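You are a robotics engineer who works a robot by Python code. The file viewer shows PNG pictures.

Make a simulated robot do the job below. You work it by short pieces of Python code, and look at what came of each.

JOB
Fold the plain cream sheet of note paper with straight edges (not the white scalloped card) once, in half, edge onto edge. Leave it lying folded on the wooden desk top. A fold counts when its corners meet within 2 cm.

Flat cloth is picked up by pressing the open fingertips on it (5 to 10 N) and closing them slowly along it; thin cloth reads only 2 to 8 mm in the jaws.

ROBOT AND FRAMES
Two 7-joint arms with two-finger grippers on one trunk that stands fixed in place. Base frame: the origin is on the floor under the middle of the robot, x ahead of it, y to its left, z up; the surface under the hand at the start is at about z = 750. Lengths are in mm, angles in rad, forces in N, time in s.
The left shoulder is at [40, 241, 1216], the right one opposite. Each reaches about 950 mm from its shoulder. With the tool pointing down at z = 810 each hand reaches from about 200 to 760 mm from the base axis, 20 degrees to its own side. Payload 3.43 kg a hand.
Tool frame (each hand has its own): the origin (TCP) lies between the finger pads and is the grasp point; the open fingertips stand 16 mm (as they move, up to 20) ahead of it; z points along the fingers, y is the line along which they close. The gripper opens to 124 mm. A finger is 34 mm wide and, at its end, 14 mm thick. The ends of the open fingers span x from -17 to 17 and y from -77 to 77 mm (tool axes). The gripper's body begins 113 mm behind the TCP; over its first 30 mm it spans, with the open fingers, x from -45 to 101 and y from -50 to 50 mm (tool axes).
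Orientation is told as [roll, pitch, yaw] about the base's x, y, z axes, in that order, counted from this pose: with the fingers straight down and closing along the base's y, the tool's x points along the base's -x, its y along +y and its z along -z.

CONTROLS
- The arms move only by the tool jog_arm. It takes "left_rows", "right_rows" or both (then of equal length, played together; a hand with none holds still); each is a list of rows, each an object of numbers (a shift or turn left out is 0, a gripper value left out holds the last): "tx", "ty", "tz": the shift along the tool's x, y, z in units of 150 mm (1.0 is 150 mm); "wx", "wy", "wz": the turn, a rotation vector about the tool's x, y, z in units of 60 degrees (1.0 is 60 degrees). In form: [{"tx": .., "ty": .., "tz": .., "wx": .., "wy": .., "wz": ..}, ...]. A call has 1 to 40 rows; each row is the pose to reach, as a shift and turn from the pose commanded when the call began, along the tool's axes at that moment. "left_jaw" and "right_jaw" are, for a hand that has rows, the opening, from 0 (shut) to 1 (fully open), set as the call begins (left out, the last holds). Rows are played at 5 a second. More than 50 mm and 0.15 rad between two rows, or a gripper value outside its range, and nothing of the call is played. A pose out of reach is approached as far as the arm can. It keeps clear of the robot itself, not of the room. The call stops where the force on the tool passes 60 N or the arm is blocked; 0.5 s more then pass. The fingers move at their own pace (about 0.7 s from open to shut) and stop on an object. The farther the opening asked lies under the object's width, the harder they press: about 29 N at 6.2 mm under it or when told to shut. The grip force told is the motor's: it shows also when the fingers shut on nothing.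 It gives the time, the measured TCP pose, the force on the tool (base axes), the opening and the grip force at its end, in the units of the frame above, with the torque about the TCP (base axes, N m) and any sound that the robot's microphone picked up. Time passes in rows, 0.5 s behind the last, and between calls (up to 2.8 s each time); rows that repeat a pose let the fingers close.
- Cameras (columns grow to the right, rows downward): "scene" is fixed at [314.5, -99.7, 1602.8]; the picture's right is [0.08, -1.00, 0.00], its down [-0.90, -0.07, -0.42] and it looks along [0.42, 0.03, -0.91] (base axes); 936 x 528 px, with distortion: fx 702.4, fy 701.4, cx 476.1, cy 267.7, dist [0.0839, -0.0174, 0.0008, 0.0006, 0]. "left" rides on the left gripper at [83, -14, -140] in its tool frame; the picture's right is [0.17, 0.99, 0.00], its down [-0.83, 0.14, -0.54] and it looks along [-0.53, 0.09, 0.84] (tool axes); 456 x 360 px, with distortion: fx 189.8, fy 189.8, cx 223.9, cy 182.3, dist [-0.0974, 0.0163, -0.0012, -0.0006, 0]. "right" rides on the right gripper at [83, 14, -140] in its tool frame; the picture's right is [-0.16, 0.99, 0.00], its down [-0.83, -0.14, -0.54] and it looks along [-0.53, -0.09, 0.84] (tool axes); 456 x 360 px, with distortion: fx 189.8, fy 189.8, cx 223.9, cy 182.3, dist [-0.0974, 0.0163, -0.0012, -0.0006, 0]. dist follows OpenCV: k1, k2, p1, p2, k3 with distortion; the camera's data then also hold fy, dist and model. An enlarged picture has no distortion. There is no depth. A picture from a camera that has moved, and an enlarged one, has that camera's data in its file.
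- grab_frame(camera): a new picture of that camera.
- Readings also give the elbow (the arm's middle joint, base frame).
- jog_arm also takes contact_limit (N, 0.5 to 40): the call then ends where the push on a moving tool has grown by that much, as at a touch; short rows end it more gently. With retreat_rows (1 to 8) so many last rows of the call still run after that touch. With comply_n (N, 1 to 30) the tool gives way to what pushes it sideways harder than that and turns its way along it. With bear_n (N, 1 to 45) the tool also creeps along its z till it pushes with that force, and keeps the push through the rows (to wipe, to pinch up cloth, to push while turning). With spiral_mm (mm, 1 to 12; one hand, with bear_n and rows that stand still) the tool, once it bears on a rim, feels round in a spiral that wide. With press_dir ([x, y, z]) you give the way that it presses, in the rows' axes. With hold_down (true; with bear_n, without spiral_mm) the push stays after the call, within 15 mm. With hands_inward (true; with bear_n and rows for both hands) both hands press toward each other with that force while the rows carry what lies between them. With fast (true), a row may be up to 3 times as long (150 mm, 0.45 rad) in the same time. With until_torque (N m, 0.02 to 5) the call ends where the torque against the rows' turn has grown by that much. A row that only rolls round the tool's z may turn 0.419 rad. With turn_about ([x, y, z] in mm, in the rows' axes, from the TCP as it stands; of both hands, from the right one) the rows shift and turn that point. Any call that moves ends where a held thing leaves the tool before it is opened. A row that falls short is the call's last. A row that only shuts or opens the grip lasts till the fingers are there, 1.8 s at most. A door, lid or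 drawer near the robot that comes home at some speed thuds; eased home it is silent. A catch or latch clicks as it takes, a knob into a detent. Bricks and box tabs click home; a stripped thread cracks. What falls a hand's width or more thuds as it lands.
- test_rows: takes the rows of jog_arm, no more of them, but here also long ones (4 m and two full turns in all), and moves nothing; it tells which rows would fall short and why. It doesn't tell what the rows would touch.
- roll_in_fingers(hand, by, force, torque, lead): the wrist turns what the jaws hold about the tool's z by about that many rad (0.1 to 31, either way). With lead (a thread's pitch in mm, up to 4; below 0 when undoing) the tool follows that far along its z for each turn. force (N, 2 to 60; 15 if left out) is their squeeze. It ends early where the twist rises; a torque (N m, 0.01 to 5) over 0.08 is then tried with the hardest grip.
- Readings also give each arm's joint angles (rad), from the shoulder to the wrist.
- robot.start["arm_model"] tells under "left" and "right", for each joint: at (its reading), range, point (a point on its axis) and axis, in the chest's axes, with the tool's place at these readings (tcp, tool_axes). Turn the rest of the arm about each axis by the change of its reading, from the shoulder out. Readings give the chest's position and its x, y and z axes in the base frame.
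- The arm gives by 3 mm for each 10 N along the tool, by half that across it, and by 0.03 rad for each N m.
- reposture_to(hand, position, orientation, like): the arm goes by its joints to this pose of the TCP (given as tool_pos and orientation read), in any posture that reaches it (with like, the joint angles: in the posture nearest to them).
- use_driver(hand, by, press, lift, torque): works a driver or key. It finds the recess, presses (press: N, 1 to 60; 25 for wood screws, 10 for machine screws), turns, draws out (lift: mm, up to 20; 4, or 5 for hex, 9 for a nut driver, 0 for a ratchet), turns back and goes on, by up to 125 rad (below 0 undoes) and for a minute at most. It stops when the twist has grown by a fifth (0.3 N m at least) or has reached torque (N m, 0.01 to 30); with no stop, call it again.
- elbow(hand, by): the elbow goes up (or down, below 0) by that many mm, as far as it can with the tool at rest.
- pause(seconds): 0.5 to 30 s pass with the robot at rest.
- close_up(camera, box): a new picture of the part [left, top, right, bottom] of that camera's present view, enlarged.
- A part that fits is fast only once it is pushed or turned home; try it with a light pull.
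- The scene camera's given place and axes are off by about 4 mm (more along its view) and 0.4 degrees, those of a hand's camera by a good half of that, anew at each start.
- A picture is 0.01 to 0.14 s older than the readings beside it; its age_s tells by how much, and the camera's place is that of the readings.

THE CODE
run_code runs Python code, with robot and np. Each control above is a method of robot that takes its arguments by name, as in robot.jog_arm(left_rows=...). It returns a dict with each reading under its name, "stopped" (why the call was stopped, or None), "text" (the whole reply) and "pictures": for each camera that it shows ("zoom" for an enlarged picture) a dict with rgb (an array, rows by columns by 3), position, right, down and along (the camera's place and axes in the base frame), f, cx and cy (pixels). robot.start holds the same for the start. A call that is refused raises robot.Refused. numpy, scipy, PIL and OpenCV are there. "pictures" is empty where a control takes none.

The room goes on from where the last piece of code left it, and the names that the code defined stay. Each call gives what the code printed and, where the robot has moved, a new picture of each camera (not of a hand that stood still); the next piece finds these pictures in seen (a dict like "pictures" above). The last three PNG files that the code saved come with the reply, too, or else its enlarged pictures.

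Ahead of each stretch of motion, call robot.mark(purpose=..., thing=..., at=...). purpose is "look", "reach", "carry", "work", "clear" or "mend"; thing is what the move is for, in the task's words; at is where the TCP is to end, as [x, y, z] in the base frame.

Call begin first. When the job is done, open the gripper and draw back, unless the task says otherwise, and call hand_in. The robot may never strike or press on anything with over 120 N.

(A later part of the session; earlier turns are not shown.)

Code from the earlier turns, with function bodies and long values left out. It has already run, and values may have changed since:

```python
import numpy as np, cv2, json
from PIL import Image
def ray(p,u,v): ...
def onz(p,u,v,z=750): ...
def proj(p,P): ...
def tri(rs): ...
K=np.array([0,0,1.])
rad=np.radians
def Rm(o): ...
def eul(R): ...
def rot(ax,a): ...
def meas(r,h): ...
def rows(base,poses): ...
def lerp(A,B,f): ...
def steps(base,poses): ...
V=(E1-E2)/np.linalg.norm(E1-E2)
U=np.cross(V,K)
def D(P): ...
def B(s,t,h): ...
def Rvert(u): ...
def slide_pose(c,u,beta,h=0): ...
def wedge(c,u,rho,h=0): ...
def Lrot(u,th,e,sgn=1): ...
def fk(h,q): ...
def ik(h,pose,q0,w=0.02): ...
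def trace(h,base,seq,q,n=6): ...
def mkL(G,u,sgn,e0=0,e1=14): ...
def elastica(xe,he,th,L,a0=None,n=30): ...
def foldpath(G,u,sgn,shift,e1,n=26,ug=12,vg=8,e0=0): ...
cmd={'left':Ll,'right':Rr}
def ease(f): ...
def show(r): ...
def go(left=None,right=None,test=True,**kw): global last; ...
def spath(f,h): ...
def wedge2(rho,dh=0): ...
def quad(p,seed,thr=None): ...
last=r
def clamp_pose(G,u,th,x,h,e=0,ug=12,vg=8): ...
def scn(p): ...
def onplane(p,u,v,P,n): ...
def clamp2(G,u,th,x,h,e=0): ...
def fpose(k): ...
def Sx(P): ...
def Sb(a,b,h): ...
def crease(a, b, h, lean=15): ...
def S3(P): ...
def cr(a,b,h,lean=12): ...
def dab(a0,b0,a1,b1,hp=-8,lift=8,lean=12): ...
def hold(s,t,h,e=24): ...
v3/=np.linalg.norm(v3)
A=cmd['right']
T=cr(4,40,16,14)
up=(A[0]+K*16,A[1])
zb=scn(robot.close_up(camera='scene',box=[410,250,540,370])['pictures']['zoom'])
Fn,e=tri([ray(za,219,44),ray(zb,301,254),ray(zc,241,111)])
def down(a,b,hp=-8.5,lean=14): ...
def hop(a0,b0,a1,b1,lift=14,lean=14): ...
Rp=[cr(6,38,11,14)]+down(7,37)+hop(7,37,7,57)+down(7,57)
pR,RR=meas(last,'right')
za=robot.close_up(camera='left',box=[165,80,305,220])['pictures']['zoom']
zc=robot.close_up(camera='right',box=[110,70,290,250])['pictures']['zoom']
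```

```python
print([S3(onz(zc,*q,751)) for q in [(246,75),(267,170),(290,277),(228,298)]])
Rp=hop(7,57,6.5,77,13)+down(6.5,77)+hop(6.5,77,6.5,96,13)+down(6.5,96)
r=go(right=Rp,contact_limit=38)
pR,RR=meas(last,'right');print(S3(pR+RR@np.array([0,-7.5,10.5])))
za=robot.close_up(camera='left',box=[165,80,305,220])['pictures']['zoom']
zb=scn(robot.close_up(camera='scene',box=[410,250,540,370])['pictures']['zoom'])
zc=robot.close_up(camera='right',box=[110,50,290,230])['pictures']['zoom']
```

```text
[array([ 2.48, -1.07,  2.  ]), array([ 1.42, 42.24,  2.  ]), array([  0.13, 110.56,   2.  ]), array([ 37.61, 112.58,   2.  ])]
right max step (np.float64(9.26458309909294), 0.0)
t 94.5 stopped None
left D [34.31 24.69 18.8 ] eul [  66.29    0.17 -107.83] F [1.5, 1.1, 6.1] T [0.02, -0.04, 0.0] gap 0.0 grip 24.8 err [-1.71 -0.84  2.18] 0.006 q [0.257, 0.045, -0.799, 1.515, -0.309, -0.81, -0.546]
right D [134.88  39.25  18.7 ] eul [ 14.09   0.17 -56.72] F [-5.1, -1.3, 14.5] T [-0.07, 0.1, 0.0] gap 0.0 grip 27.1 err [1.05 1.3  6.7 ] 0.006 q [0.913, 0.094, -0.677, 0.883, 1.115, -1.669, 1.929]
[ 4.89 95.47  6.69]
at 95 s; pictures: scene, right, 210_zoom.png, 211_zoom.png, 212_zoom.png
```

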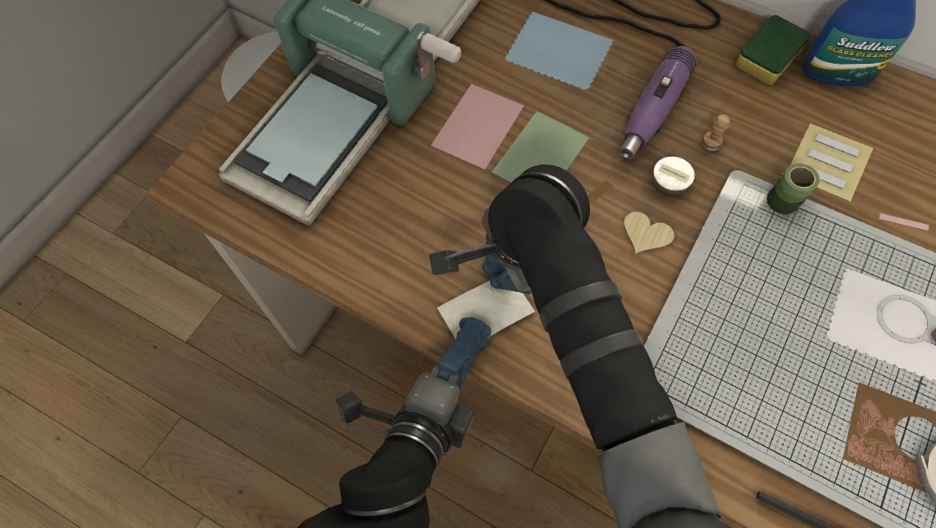

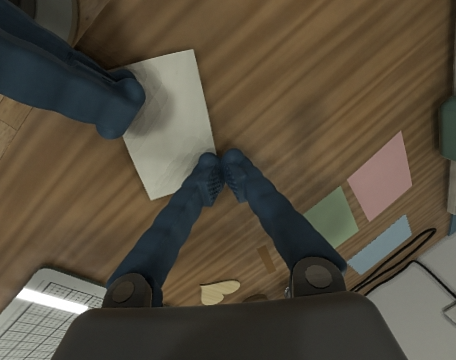

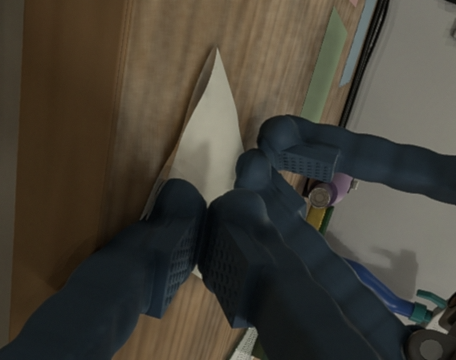

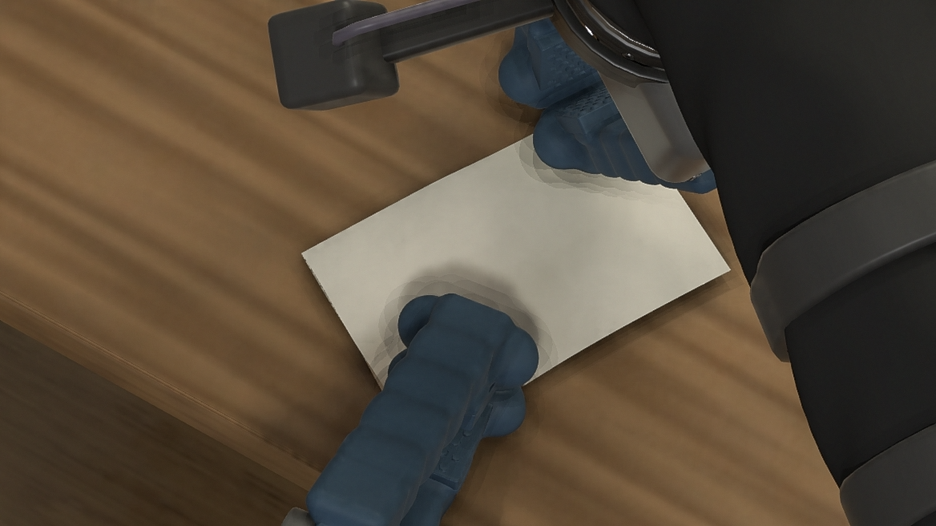

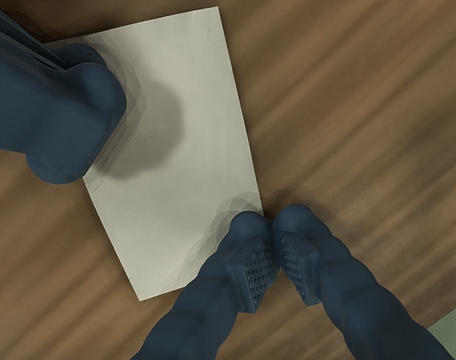

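```python
A=cmd['right']; L0=cmd['left']
hr=[4,10,19,30,40,47,50,50,50,50,50,50]
hl=[0,0,0,0,2,6,12,19,27,35,41,44]
Rp=[(A[0]+K*h,A[1]) for h in hr]
Lp=[(L0[0]+K*h-U*max(0,h-19)*1.0,L0[1]) for h in hl]
robot.mark(purpose='clear',thing='folded cream sheet',at=Lp[-1][0].tolist())
r=go(left=Lp,right=Rp)
za=robot.close_up(camera='left',box=[150,80,290,230])['pictures']['zoom']
zb=scn(robot.close_up(camera='scene',box=[415,255,555,370])['pictures']['zoom'])
zc=robot.close_up(camera='right',box=[110,60,260,220])['pictures']['zoom']
```

```text
left max step (np.float64(11.313708498984754), 0.0)
right max step (np.float64(11.0), 0.0)
t 97.5 stopped None
left D [ 7.85 25.6  60.3 ] eul [  66.      0.17 -107.66] F [-0.4, -0.6, 0.3] T [0.02, 0.01, -0.03] gap 0.0 grip 24.7 err [-2.66  0.6  -0.32] 0.004 q [0.213, 0.084, -0.792, 1.716, -0.19, -0.96, -0.606]
right D [135.93  36.99  60.7 ] eul [ 13.98   0.17 -56.84] F [1.1, 0.0, -0.3] T [-0.02, 0.0, -0.02] gap 0.0 grip 27.1 err [ 1.05 -1.2  -1.3 ] 0.004 q [0.935, 0.126, -0.672, 0.993, 1.199, -1.808, 2.032]
at 97 s; pictures: scene, right, left, 216_zoom.png, 217_zoom.png, 218_zoom.png
```

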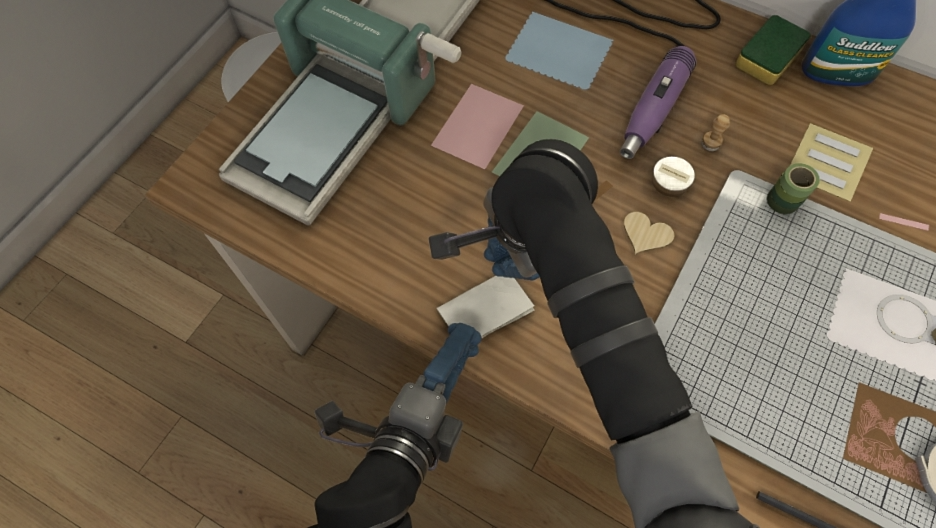

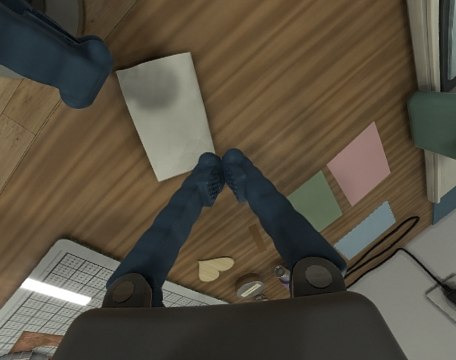

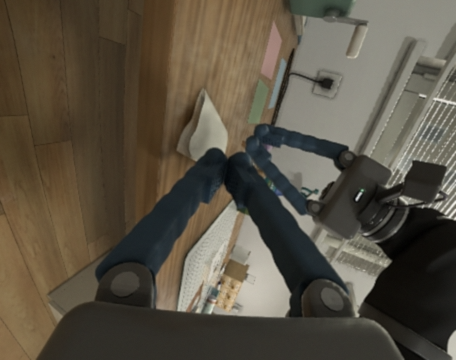

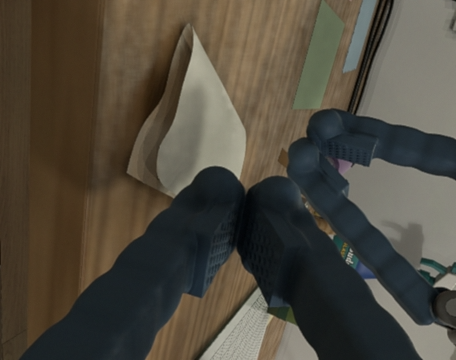

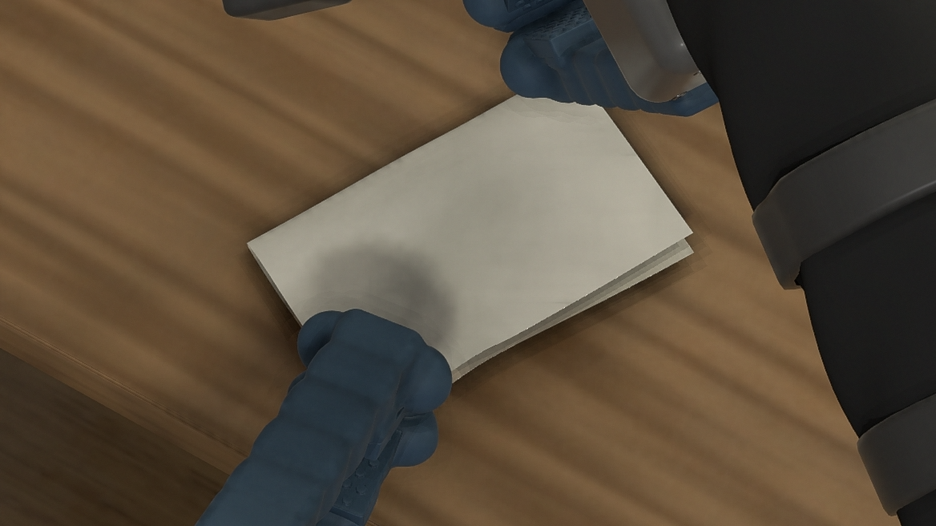

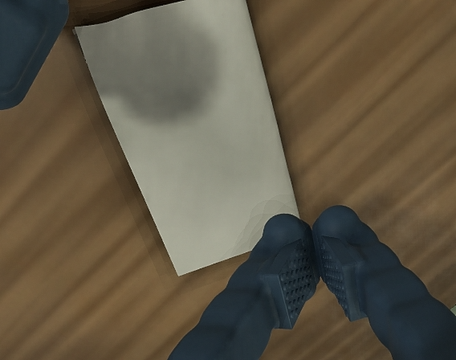

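```python
zf=robot.close_up(camera='right',box=[100,45,175,120])['pictures']['zoom']
zg=robot.close_up(camera='left',box=[165,105,230,175])['pictures']['zoom']
zd=scn(robot.close_up(camera='scene',box=[490,285,550,335])['pictures']['zoom'])
TF,e=tri([ray(zb,693,232),ray(zc,178,276)]);print('top far',D(TF),e)
for h in (749,751,754): 
    BF=onz(zb,694,252,h);print('bottom far',D(BF),np.linalg.norm(BF-TF),proj(zc,BF))
BN,e=tri([ray(za,126,172),ray(zc,74,27)]);print('bottom near',D(BN),e)
TN,e=tri([ray(za,159,178),ray(zc,78,28)]);print('top near',D(TN),e,np.linalg.norm(TN-BN))
```

```text
top far [112.09 -23.06  16.06] [np.float64(0.43636962869395673), np.float64(0.43636962869392065)]
bottom far [112.65 -24.16   0.  ] 16.107927011296443 [178.65 262.76]
bottom far [111.87 -24.39   2.  ] 14.125291193105884 [176.94 263.92]
bottom far [110.71 -24.74   5.  ] 11.27318336018612 [174.32 265.72]
bottom near [18.84 30.26  2.1 ] [np.float64(1.0651775169779034), np.float64(1.0651775169777888)]
top near [22.17 32.33 15.99] [np.float64(1.952214376713548), np.float64(1.9522143767134117)] 14.431348147278307
at 97 s; pictures: 220_zoom.png, 221_zoom.png, 222_zoom.png
```

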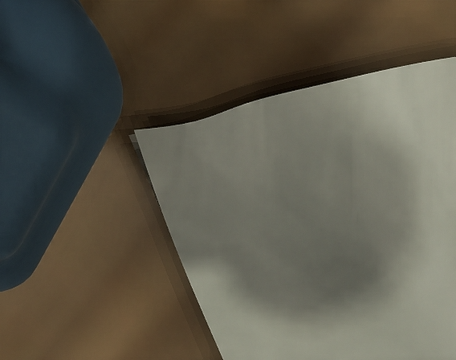

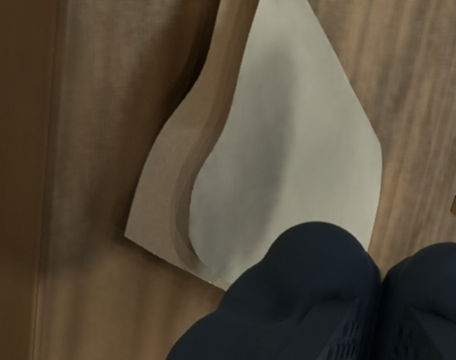

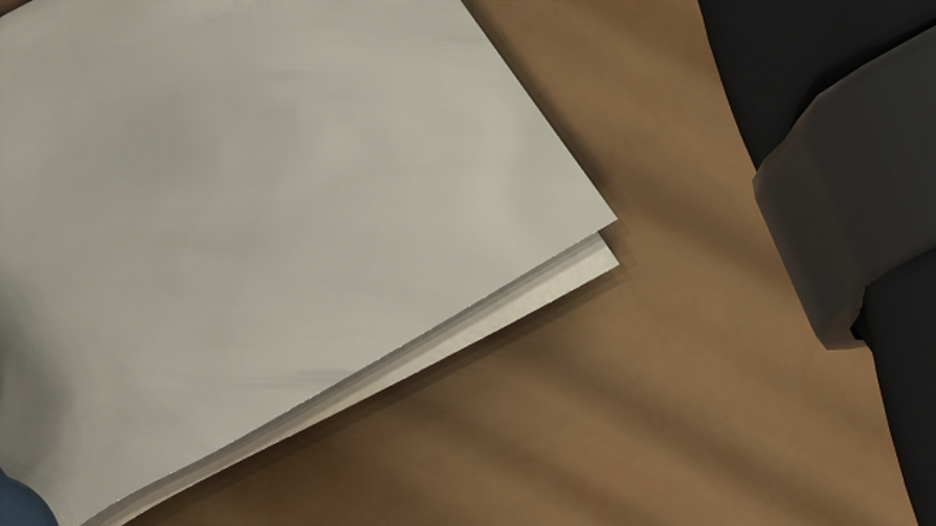

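```python
BN,e=tri([ray(zg,124,236),ray(zf,128,135)]);print('bottom near',D(BN),e)
for q in [(190,205),(189,235),(196,255),(222,288)]:
    TN,e=tri([ray(zg,*q),ray(zf,134,129)]);print('top near',q,D(TN),e,np.linalg.norm(TN-BN))
r=robot.pause(seconds=8); last=r
zf2=robot.close_up(camera='right',box=[100,45,175,120])['pictures']['zoom']
zg2=robot.close_up(camera='left',box=[165,105,230,175])['pictures']['zoom']
zd2=scn(robot.close_up(camera='scene',box=[490,285,550,335])['pictures']['zoom'])
```

```text
bottom near [18.96 29.45  2.39] [np.float64(0.5134487936478025), np.float64(0.513448793647662)]
top near (190, 205) [21.99 35.81 14.22] [np.float64(2.3313227919477266), np.float64(2.331322791947579)] 13.772365061611572
top near (189, 235) [21.43 33.16 15.04] [np.float64(0.48762482788762457), np.float64(0.4876248278876914)] 13.413148756799028
top near (196, 255) [21.27 31.73 17.15] [np.float64(2.290588185374442), np.float64(2.290588185374585)] 15.114329289407987
top near (222, 288) [21.45 30.05 23.5 ] [np.float64(5.092241596726962), np.float64(5.092241596727017)] 21.274324528533054
at 105 s; pictures: scene, 224_zoom.png, 225_zoom.png, 226_zoom.png
```

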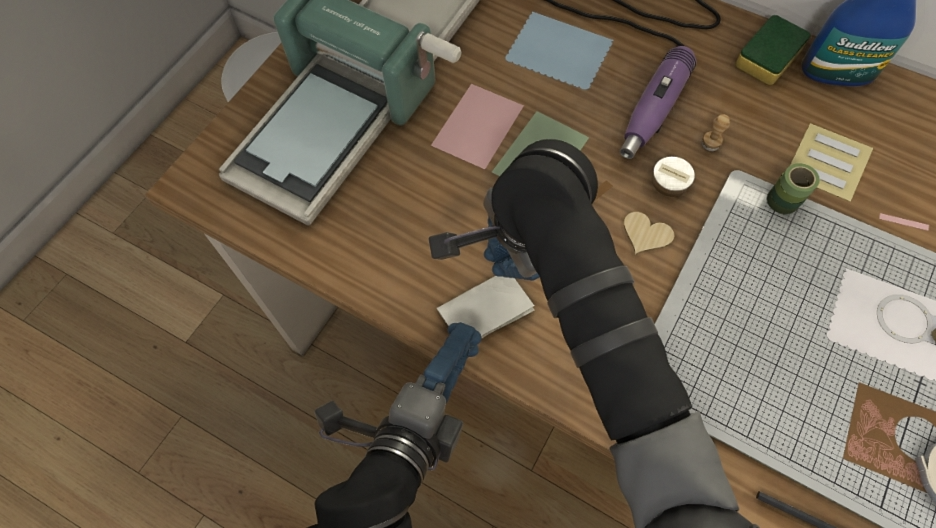

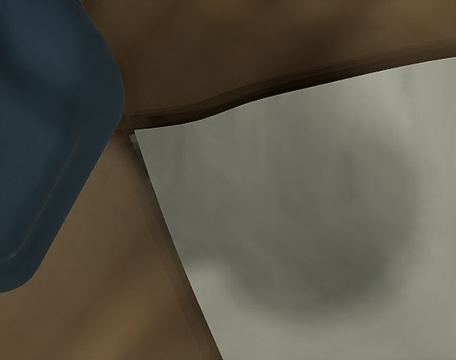

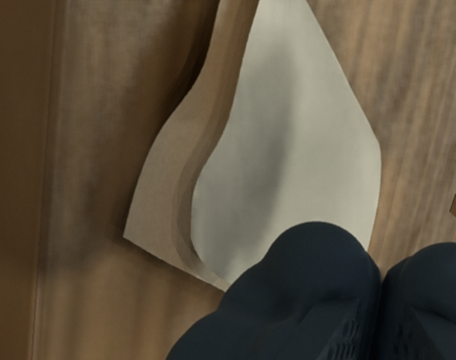

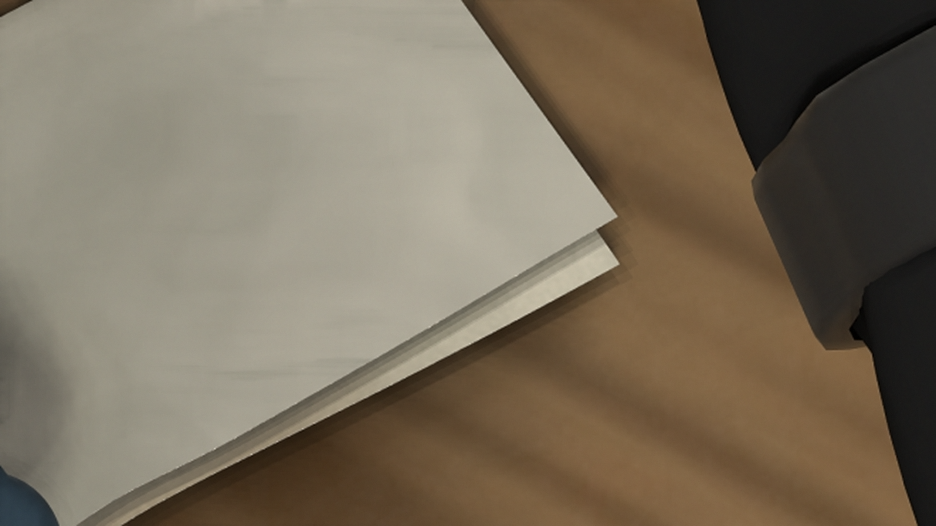

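```python
r=robot.pause(seconds=15); last=r
zg3=robot.close_up(camera='left',box=[165,105,230,175])['pictures']['zoom']
zd3=scn(robot.close_up(camera='scene',box=[490,285,550,335])['pictures']['zoom'])
def edge_row(p,col,r0,r1):
    g=p['rgb'][r0:r1,col-2:col+3,2].astype(float).mean(1); d=np.abs(np.diff(g)); i=d.argmax(); w=d[max(i-2,0):i+3]; return r0+(w*np.arange(max(i-2,0),max(i-2,0)+len(w))).sum()/w.sum()
for p in (zd,zd2,zd3): print(edge_row(p,606,214,232),edge_row(p,590,150,200),edge_row(p,590,270,295))
for p in (zg,zg2,zg3):
    g=p['rgb'][213:218,178:205,2].astype(float).mean(0); d=np.diff(g); i=d.argmax(); w=d[i-2:i+3]; print(178+(w*np.arange(i-2,i+3)).sum()/w.sum())
```

```text
224.9487632508834 179.19585253456222 279.40880503144655
222.50551470588235 178.77481840193704 279.4492753623188
222.51197053406997 178.75240384615384 279.3855799373041
188.7409090909091
190.4977973568282
190.42424242424244
at 120 s; pictures: scene, 229_zoom.png, 230_zoom.png
```

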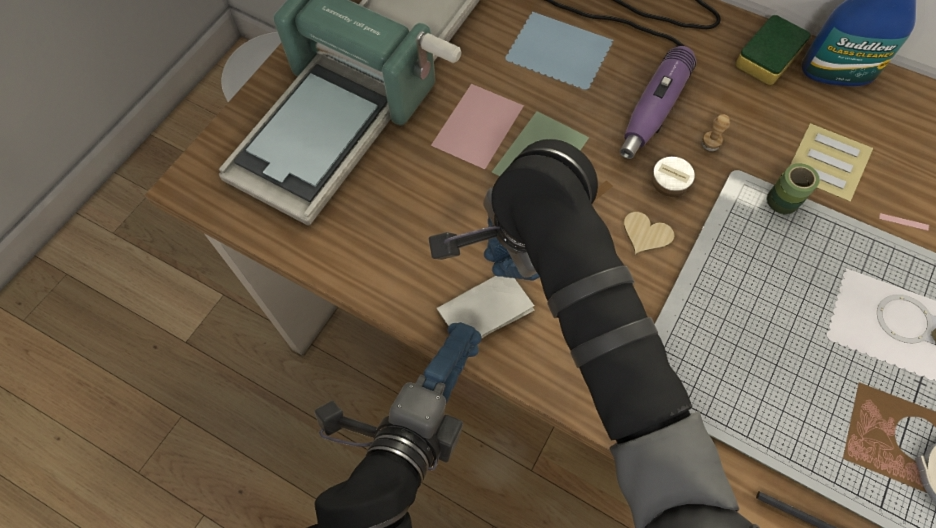

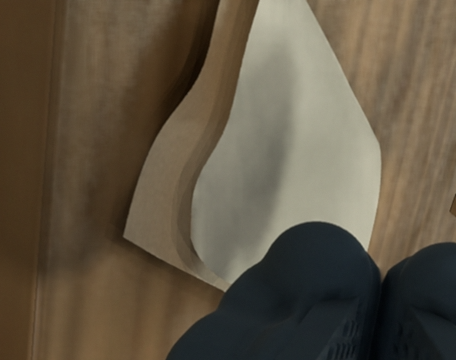

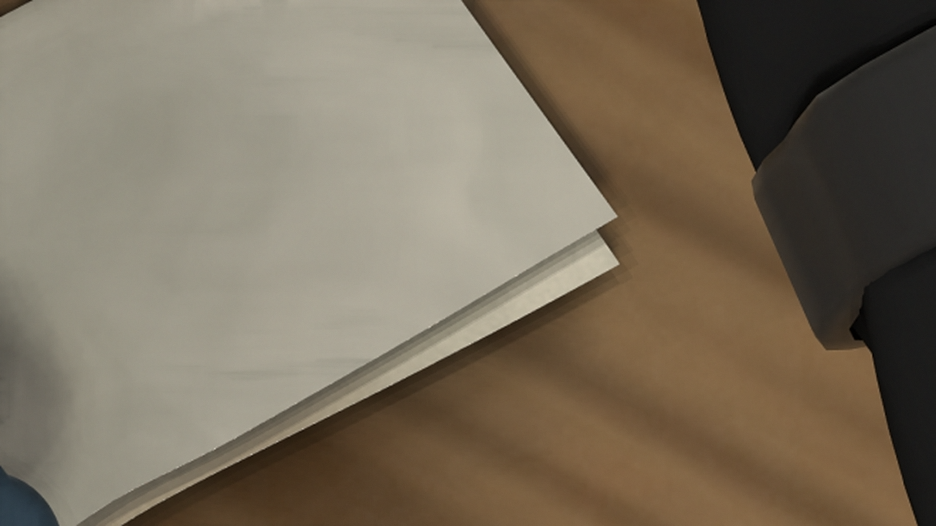

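```python
L0=cmd['left']; T=(L0[0]-U*75+K*22,L0[1])
def campose(P):
    p=dict(seen['left']) if 'left' in seen else dict(robot.start['pictures']['left']); 
    p=dict(robot.start['pictures']['left']); R=P[1]
    p['position']=P[0]+R@np.array([83,-14,-140.]); p['right']=R@np.array([.17,.985,0]); p['down']=R@np.array([-.83,.14,-.54]); p['along']=R@np.array([-.53,.09,.84]); return p
for P in (L0,T): print([proj(campose(P),X) for X in (TF,B(112,-24,1),BN,B(21,33,15))])
Lp=[lerp(L0,T,ease(k/7)) for k in range(1,8)]
robot.mark(purpose='clear',thing='folded cream sheet',at=T[0].tolist())
r=go(left=Lp,left_jaw=0.2)
za=robot.close_up(camera='left',box=[180,70,260,160])['pictures']['zoom']
zb=scn(robot.close_up(camera='scene',box=[420,260,550,360])['pictures']['zoom'])
zc=robot.close_up(camera='right',box=[95,35,255,200])['pictures']['zoom']
```

```text
[array([215.2 , 175.32]), array([206.23, 172.54]), array([173.92, 150.92]), array([186.4 , 150.94])]
[array([221.45, 159.39]), array([214.18, 157.35]), array([193.96, 135.66]), array([203.25, 135.5 ])]
left max step (np.float64(16.634655173945774), 0.0)
t 122.3 stopped None
left D [-65.43  25.64  83.6 ] eul [  66.      0.17 -107.77] F [-0.7, 0.8, 0.2] T [0.02, -0.01, -0.03] gap 25.1 grip 0.1 err [-1.08 -0.09  0.98] 0.003 q [0.07, 0.188, -0.803, 1.99, -0.171, -1.079, -0.602]
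right D [135.93  36.99  60.7 ] eul [ 13.98   0.17 -56.84] F [0.7, -0.3, -0.1] T [-0.02, 0.01, -0.01] gap 0.0 grip 26.7 err [ 1.05 -1.2  -1.3 ] 0.004 q [0.935, 0.126, -0.674, 0.993, 1.199, -1.808, 2.032]
at 122 s; pictures: scene, left, 234_zoom.png, 235_zoom.png, 236_zoom.png
```

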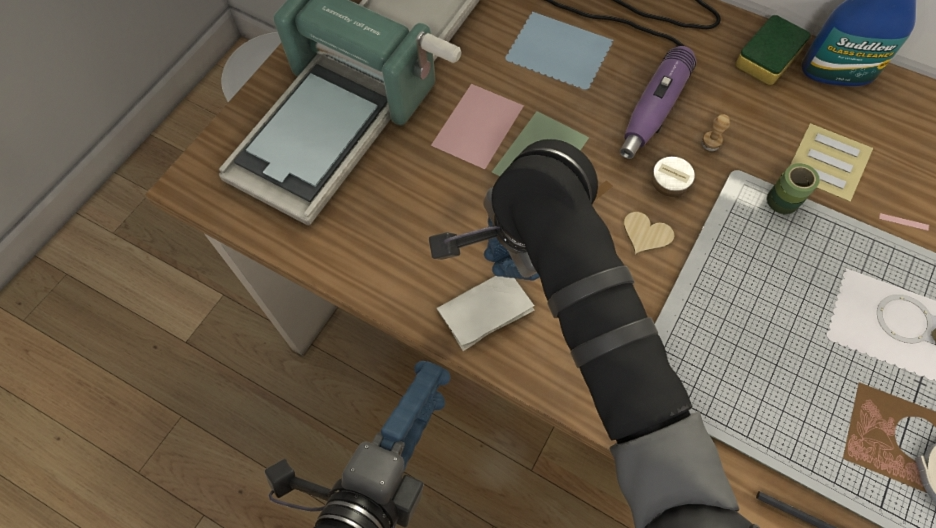

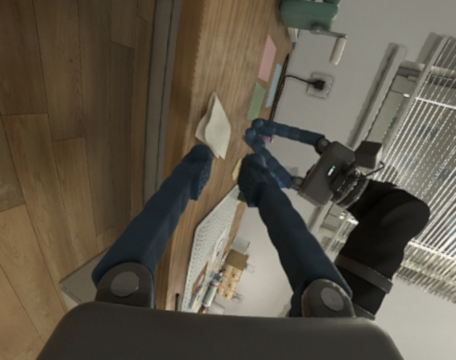

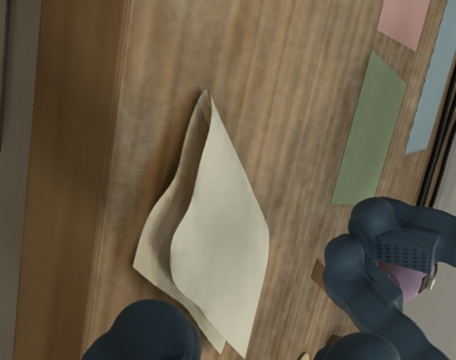

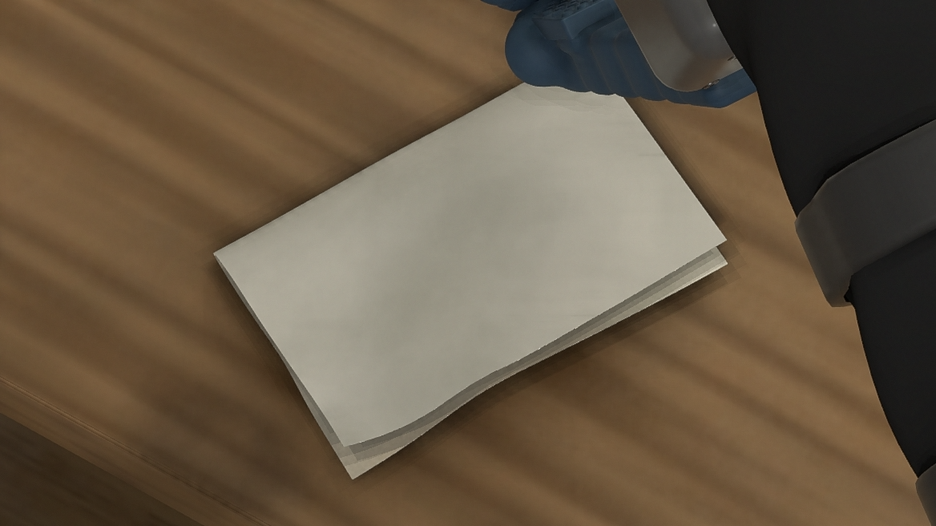

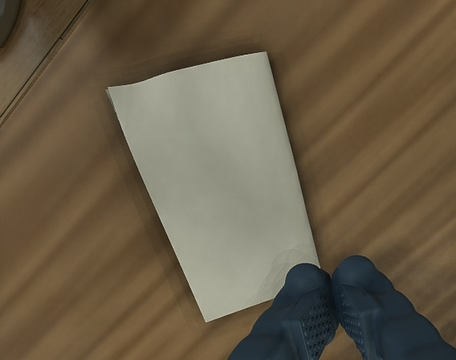

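```python
TF,e=tri([ray(za,244,359),ray(zb,726,239),ray(zc,206,322)]);print('top far',D(TF),e)
TF2,e=tri([ray(za,244,359),ray(zb,726,239)]);BF,e2=tri([ray(za,220,353),ray(zb,727,264)]);print('far',D(TF2),D(BF),e,e2,np.linalg.norm(TF2-BF))
BN,e=tri([ray(za,133,266),ray(zb,353,479),ray(zc,105,90)]);print('bottom near',D(BN),e)
TN,e=tri([ray(za,170,264),ray(zb,343,446),ray(zc,108,87)]);print('top near',D(TN),e,np.linalg.norm(TN-BN))
TN2,e=tri([ray(zb,343,446),ray(zc,108,87)]);BN2,e=tri([ray(zb,353,479),ray(zc,105,90)]);print(D(TN2),D(BN2),np.linalg.norm(TN2-BN2),proj(za,TN2),proj(za,BN2))
FN,e=tri([ray(za,207,89),ray(zb,213,254),ray(zc,266,52)]);print('fold near',D(FN),e,np.linalg.norm(FN-TN),np.linalg.norm(FN-BN))
```

```text
top far [111.75 -21.81  18.96] [np.float64(1.2481722707847491), np.float64(1.5223496663909912), np.float64(0.358311420490395)]
far [111.32 -21.82  19.16] [110.84 -23.19   6.33] [np.float64(1.3675843756876975), np.float64(1.3675843756874984)] [np.float64(1.7549241465463217), np.float64(1.7549241465463543)] 12.914343376141762
bottom near [18.91 29.84  1.9 ] [np.float64(1.6372600535650133), np.float64(1.6606622262799398), np.float64(0.33618648729807804)]
top near [21.35 33.76 14.72] [np.float64(1.7778594634649274), np.float64(1.7148363832911588), np.float64(0.44984981291238724)] 13.62769252033706
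[21.12 32.98 11.49] [18.66 29.12 -1.32] 13.594830730324231 [158.2  267.81] [121.66 269.2 ]
fold near [52.35 89.54  2.28] [np.float64(2.346080200185248), np.float64(2.0414845058991187), np.float64(0.8297065471824653)] 65.01604316080528 68.4292687508073
at 122 s; pictures: none, as the robot has not moved
```

```python
A=cmd['right']; T=(B(20,-150,200),rot(K,rad(25))@A[1]); L0=cmd['left']; TL=(L0[0]-U*35+V*50+K*40,L0[1])
N=14; Rp=[];Lp=[]
for k in range(1,N+1):
    f=k/N; p,R=lerp(A,T,ease(f)); p[2]=A[0][2]+(T[0][2]-A[0][2])*(1-(1-f)**2); Rp.append((p,R)); Lp.append(lerp(L0,TL,ease(f)))
robot.mark(purpose='clear',thing='folded cream sheet',at=T[0].tolist())
r=go(left=Lp,right=Rp,left_jaw=1.0,right_jaw=1.0)
zb2=scn(robot.close_up(camera='scene',box=[420,260,550,360])['pictures']['zoom'])
now=robot.grab_frame(camera='scene')['pictures']['scene']['rgb']
Image.fromarray(np.vstack([robot.start['pictures']['scene']['rgb'],now])).save('before_after.png')
Image.fromarray(zb2['rgb']).save('final_zoom.png')
```

```text
left max step (np.float64(7.765305575151831), 0.0)
right max step (np.float64(25.662519882989688), 0.04643186421121946)
t 125.4 stopped None
left D [-101.16   75.07  122.7 ] eul [  66.      0.17 -107.77] F [-0.4, 0.0, 0.1] T [-0.01, 0.0, -0.01] gap 123.7 grip 0.2 err [-1.98 -0.3   0.08] 0.003 q [0.044, 0.321, -0.723, 2.19, 0.003, -1.166, -0.644]
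right D [  19.95 -153.24  199.8 ] eul [ 14.09  -0.17 -32.14] F [0.1, 0.0, -0.2] T [0.02, -0.03, 0.0] gap 123.7 grip 0.1 err [-1.42 -2.91 -0.2 ] 0.004 q [0.778, 0.702, -0.574, 1.941, 2.051, -2.379, 2.285]
at 125 s; pictures: scene, right, left, before_after.png, final_zoom.png
```

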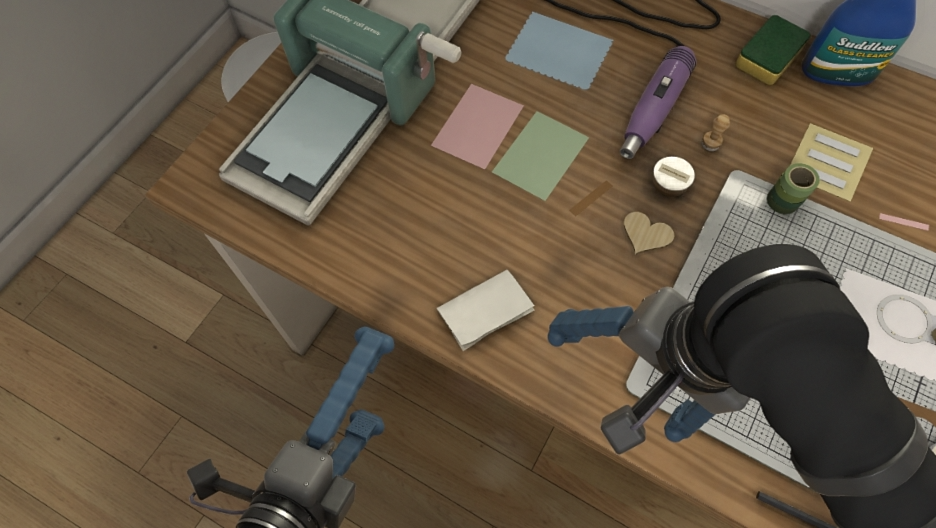

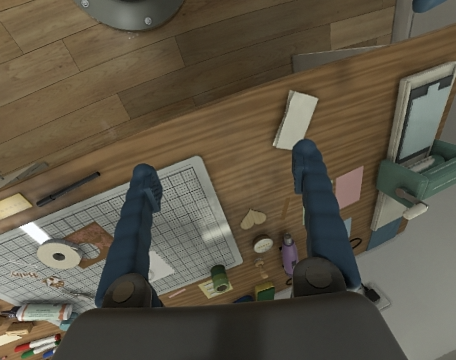

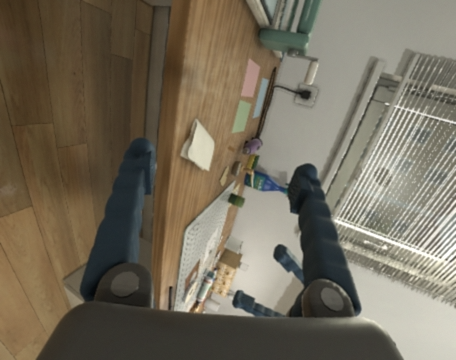

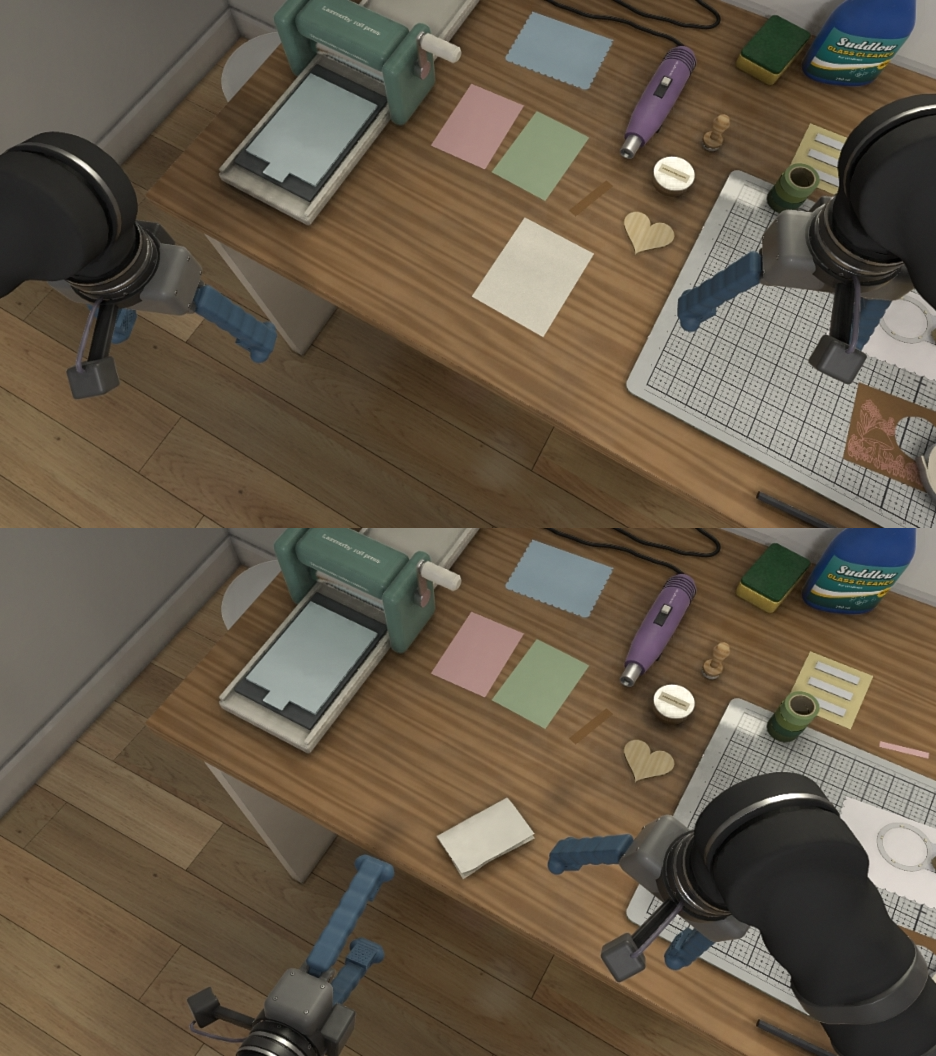

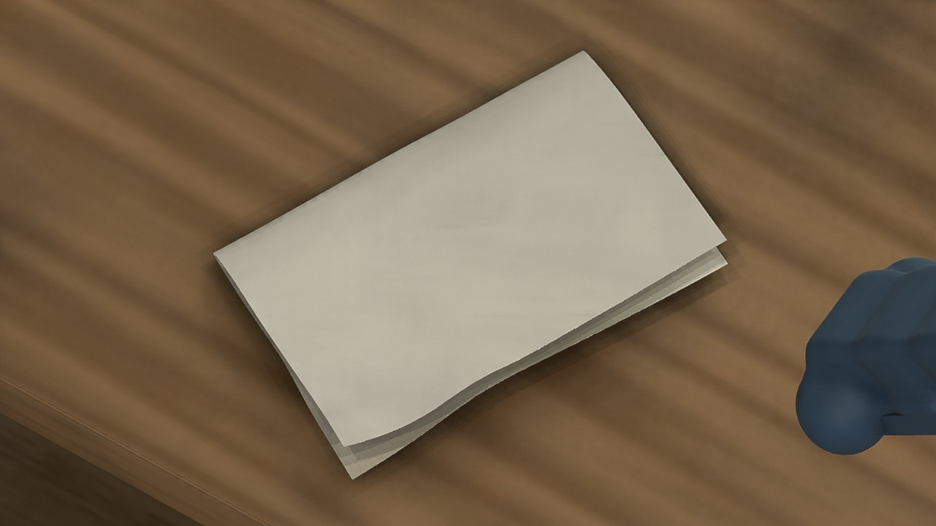

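Request:
hand_in()

```text
Handed in.
```

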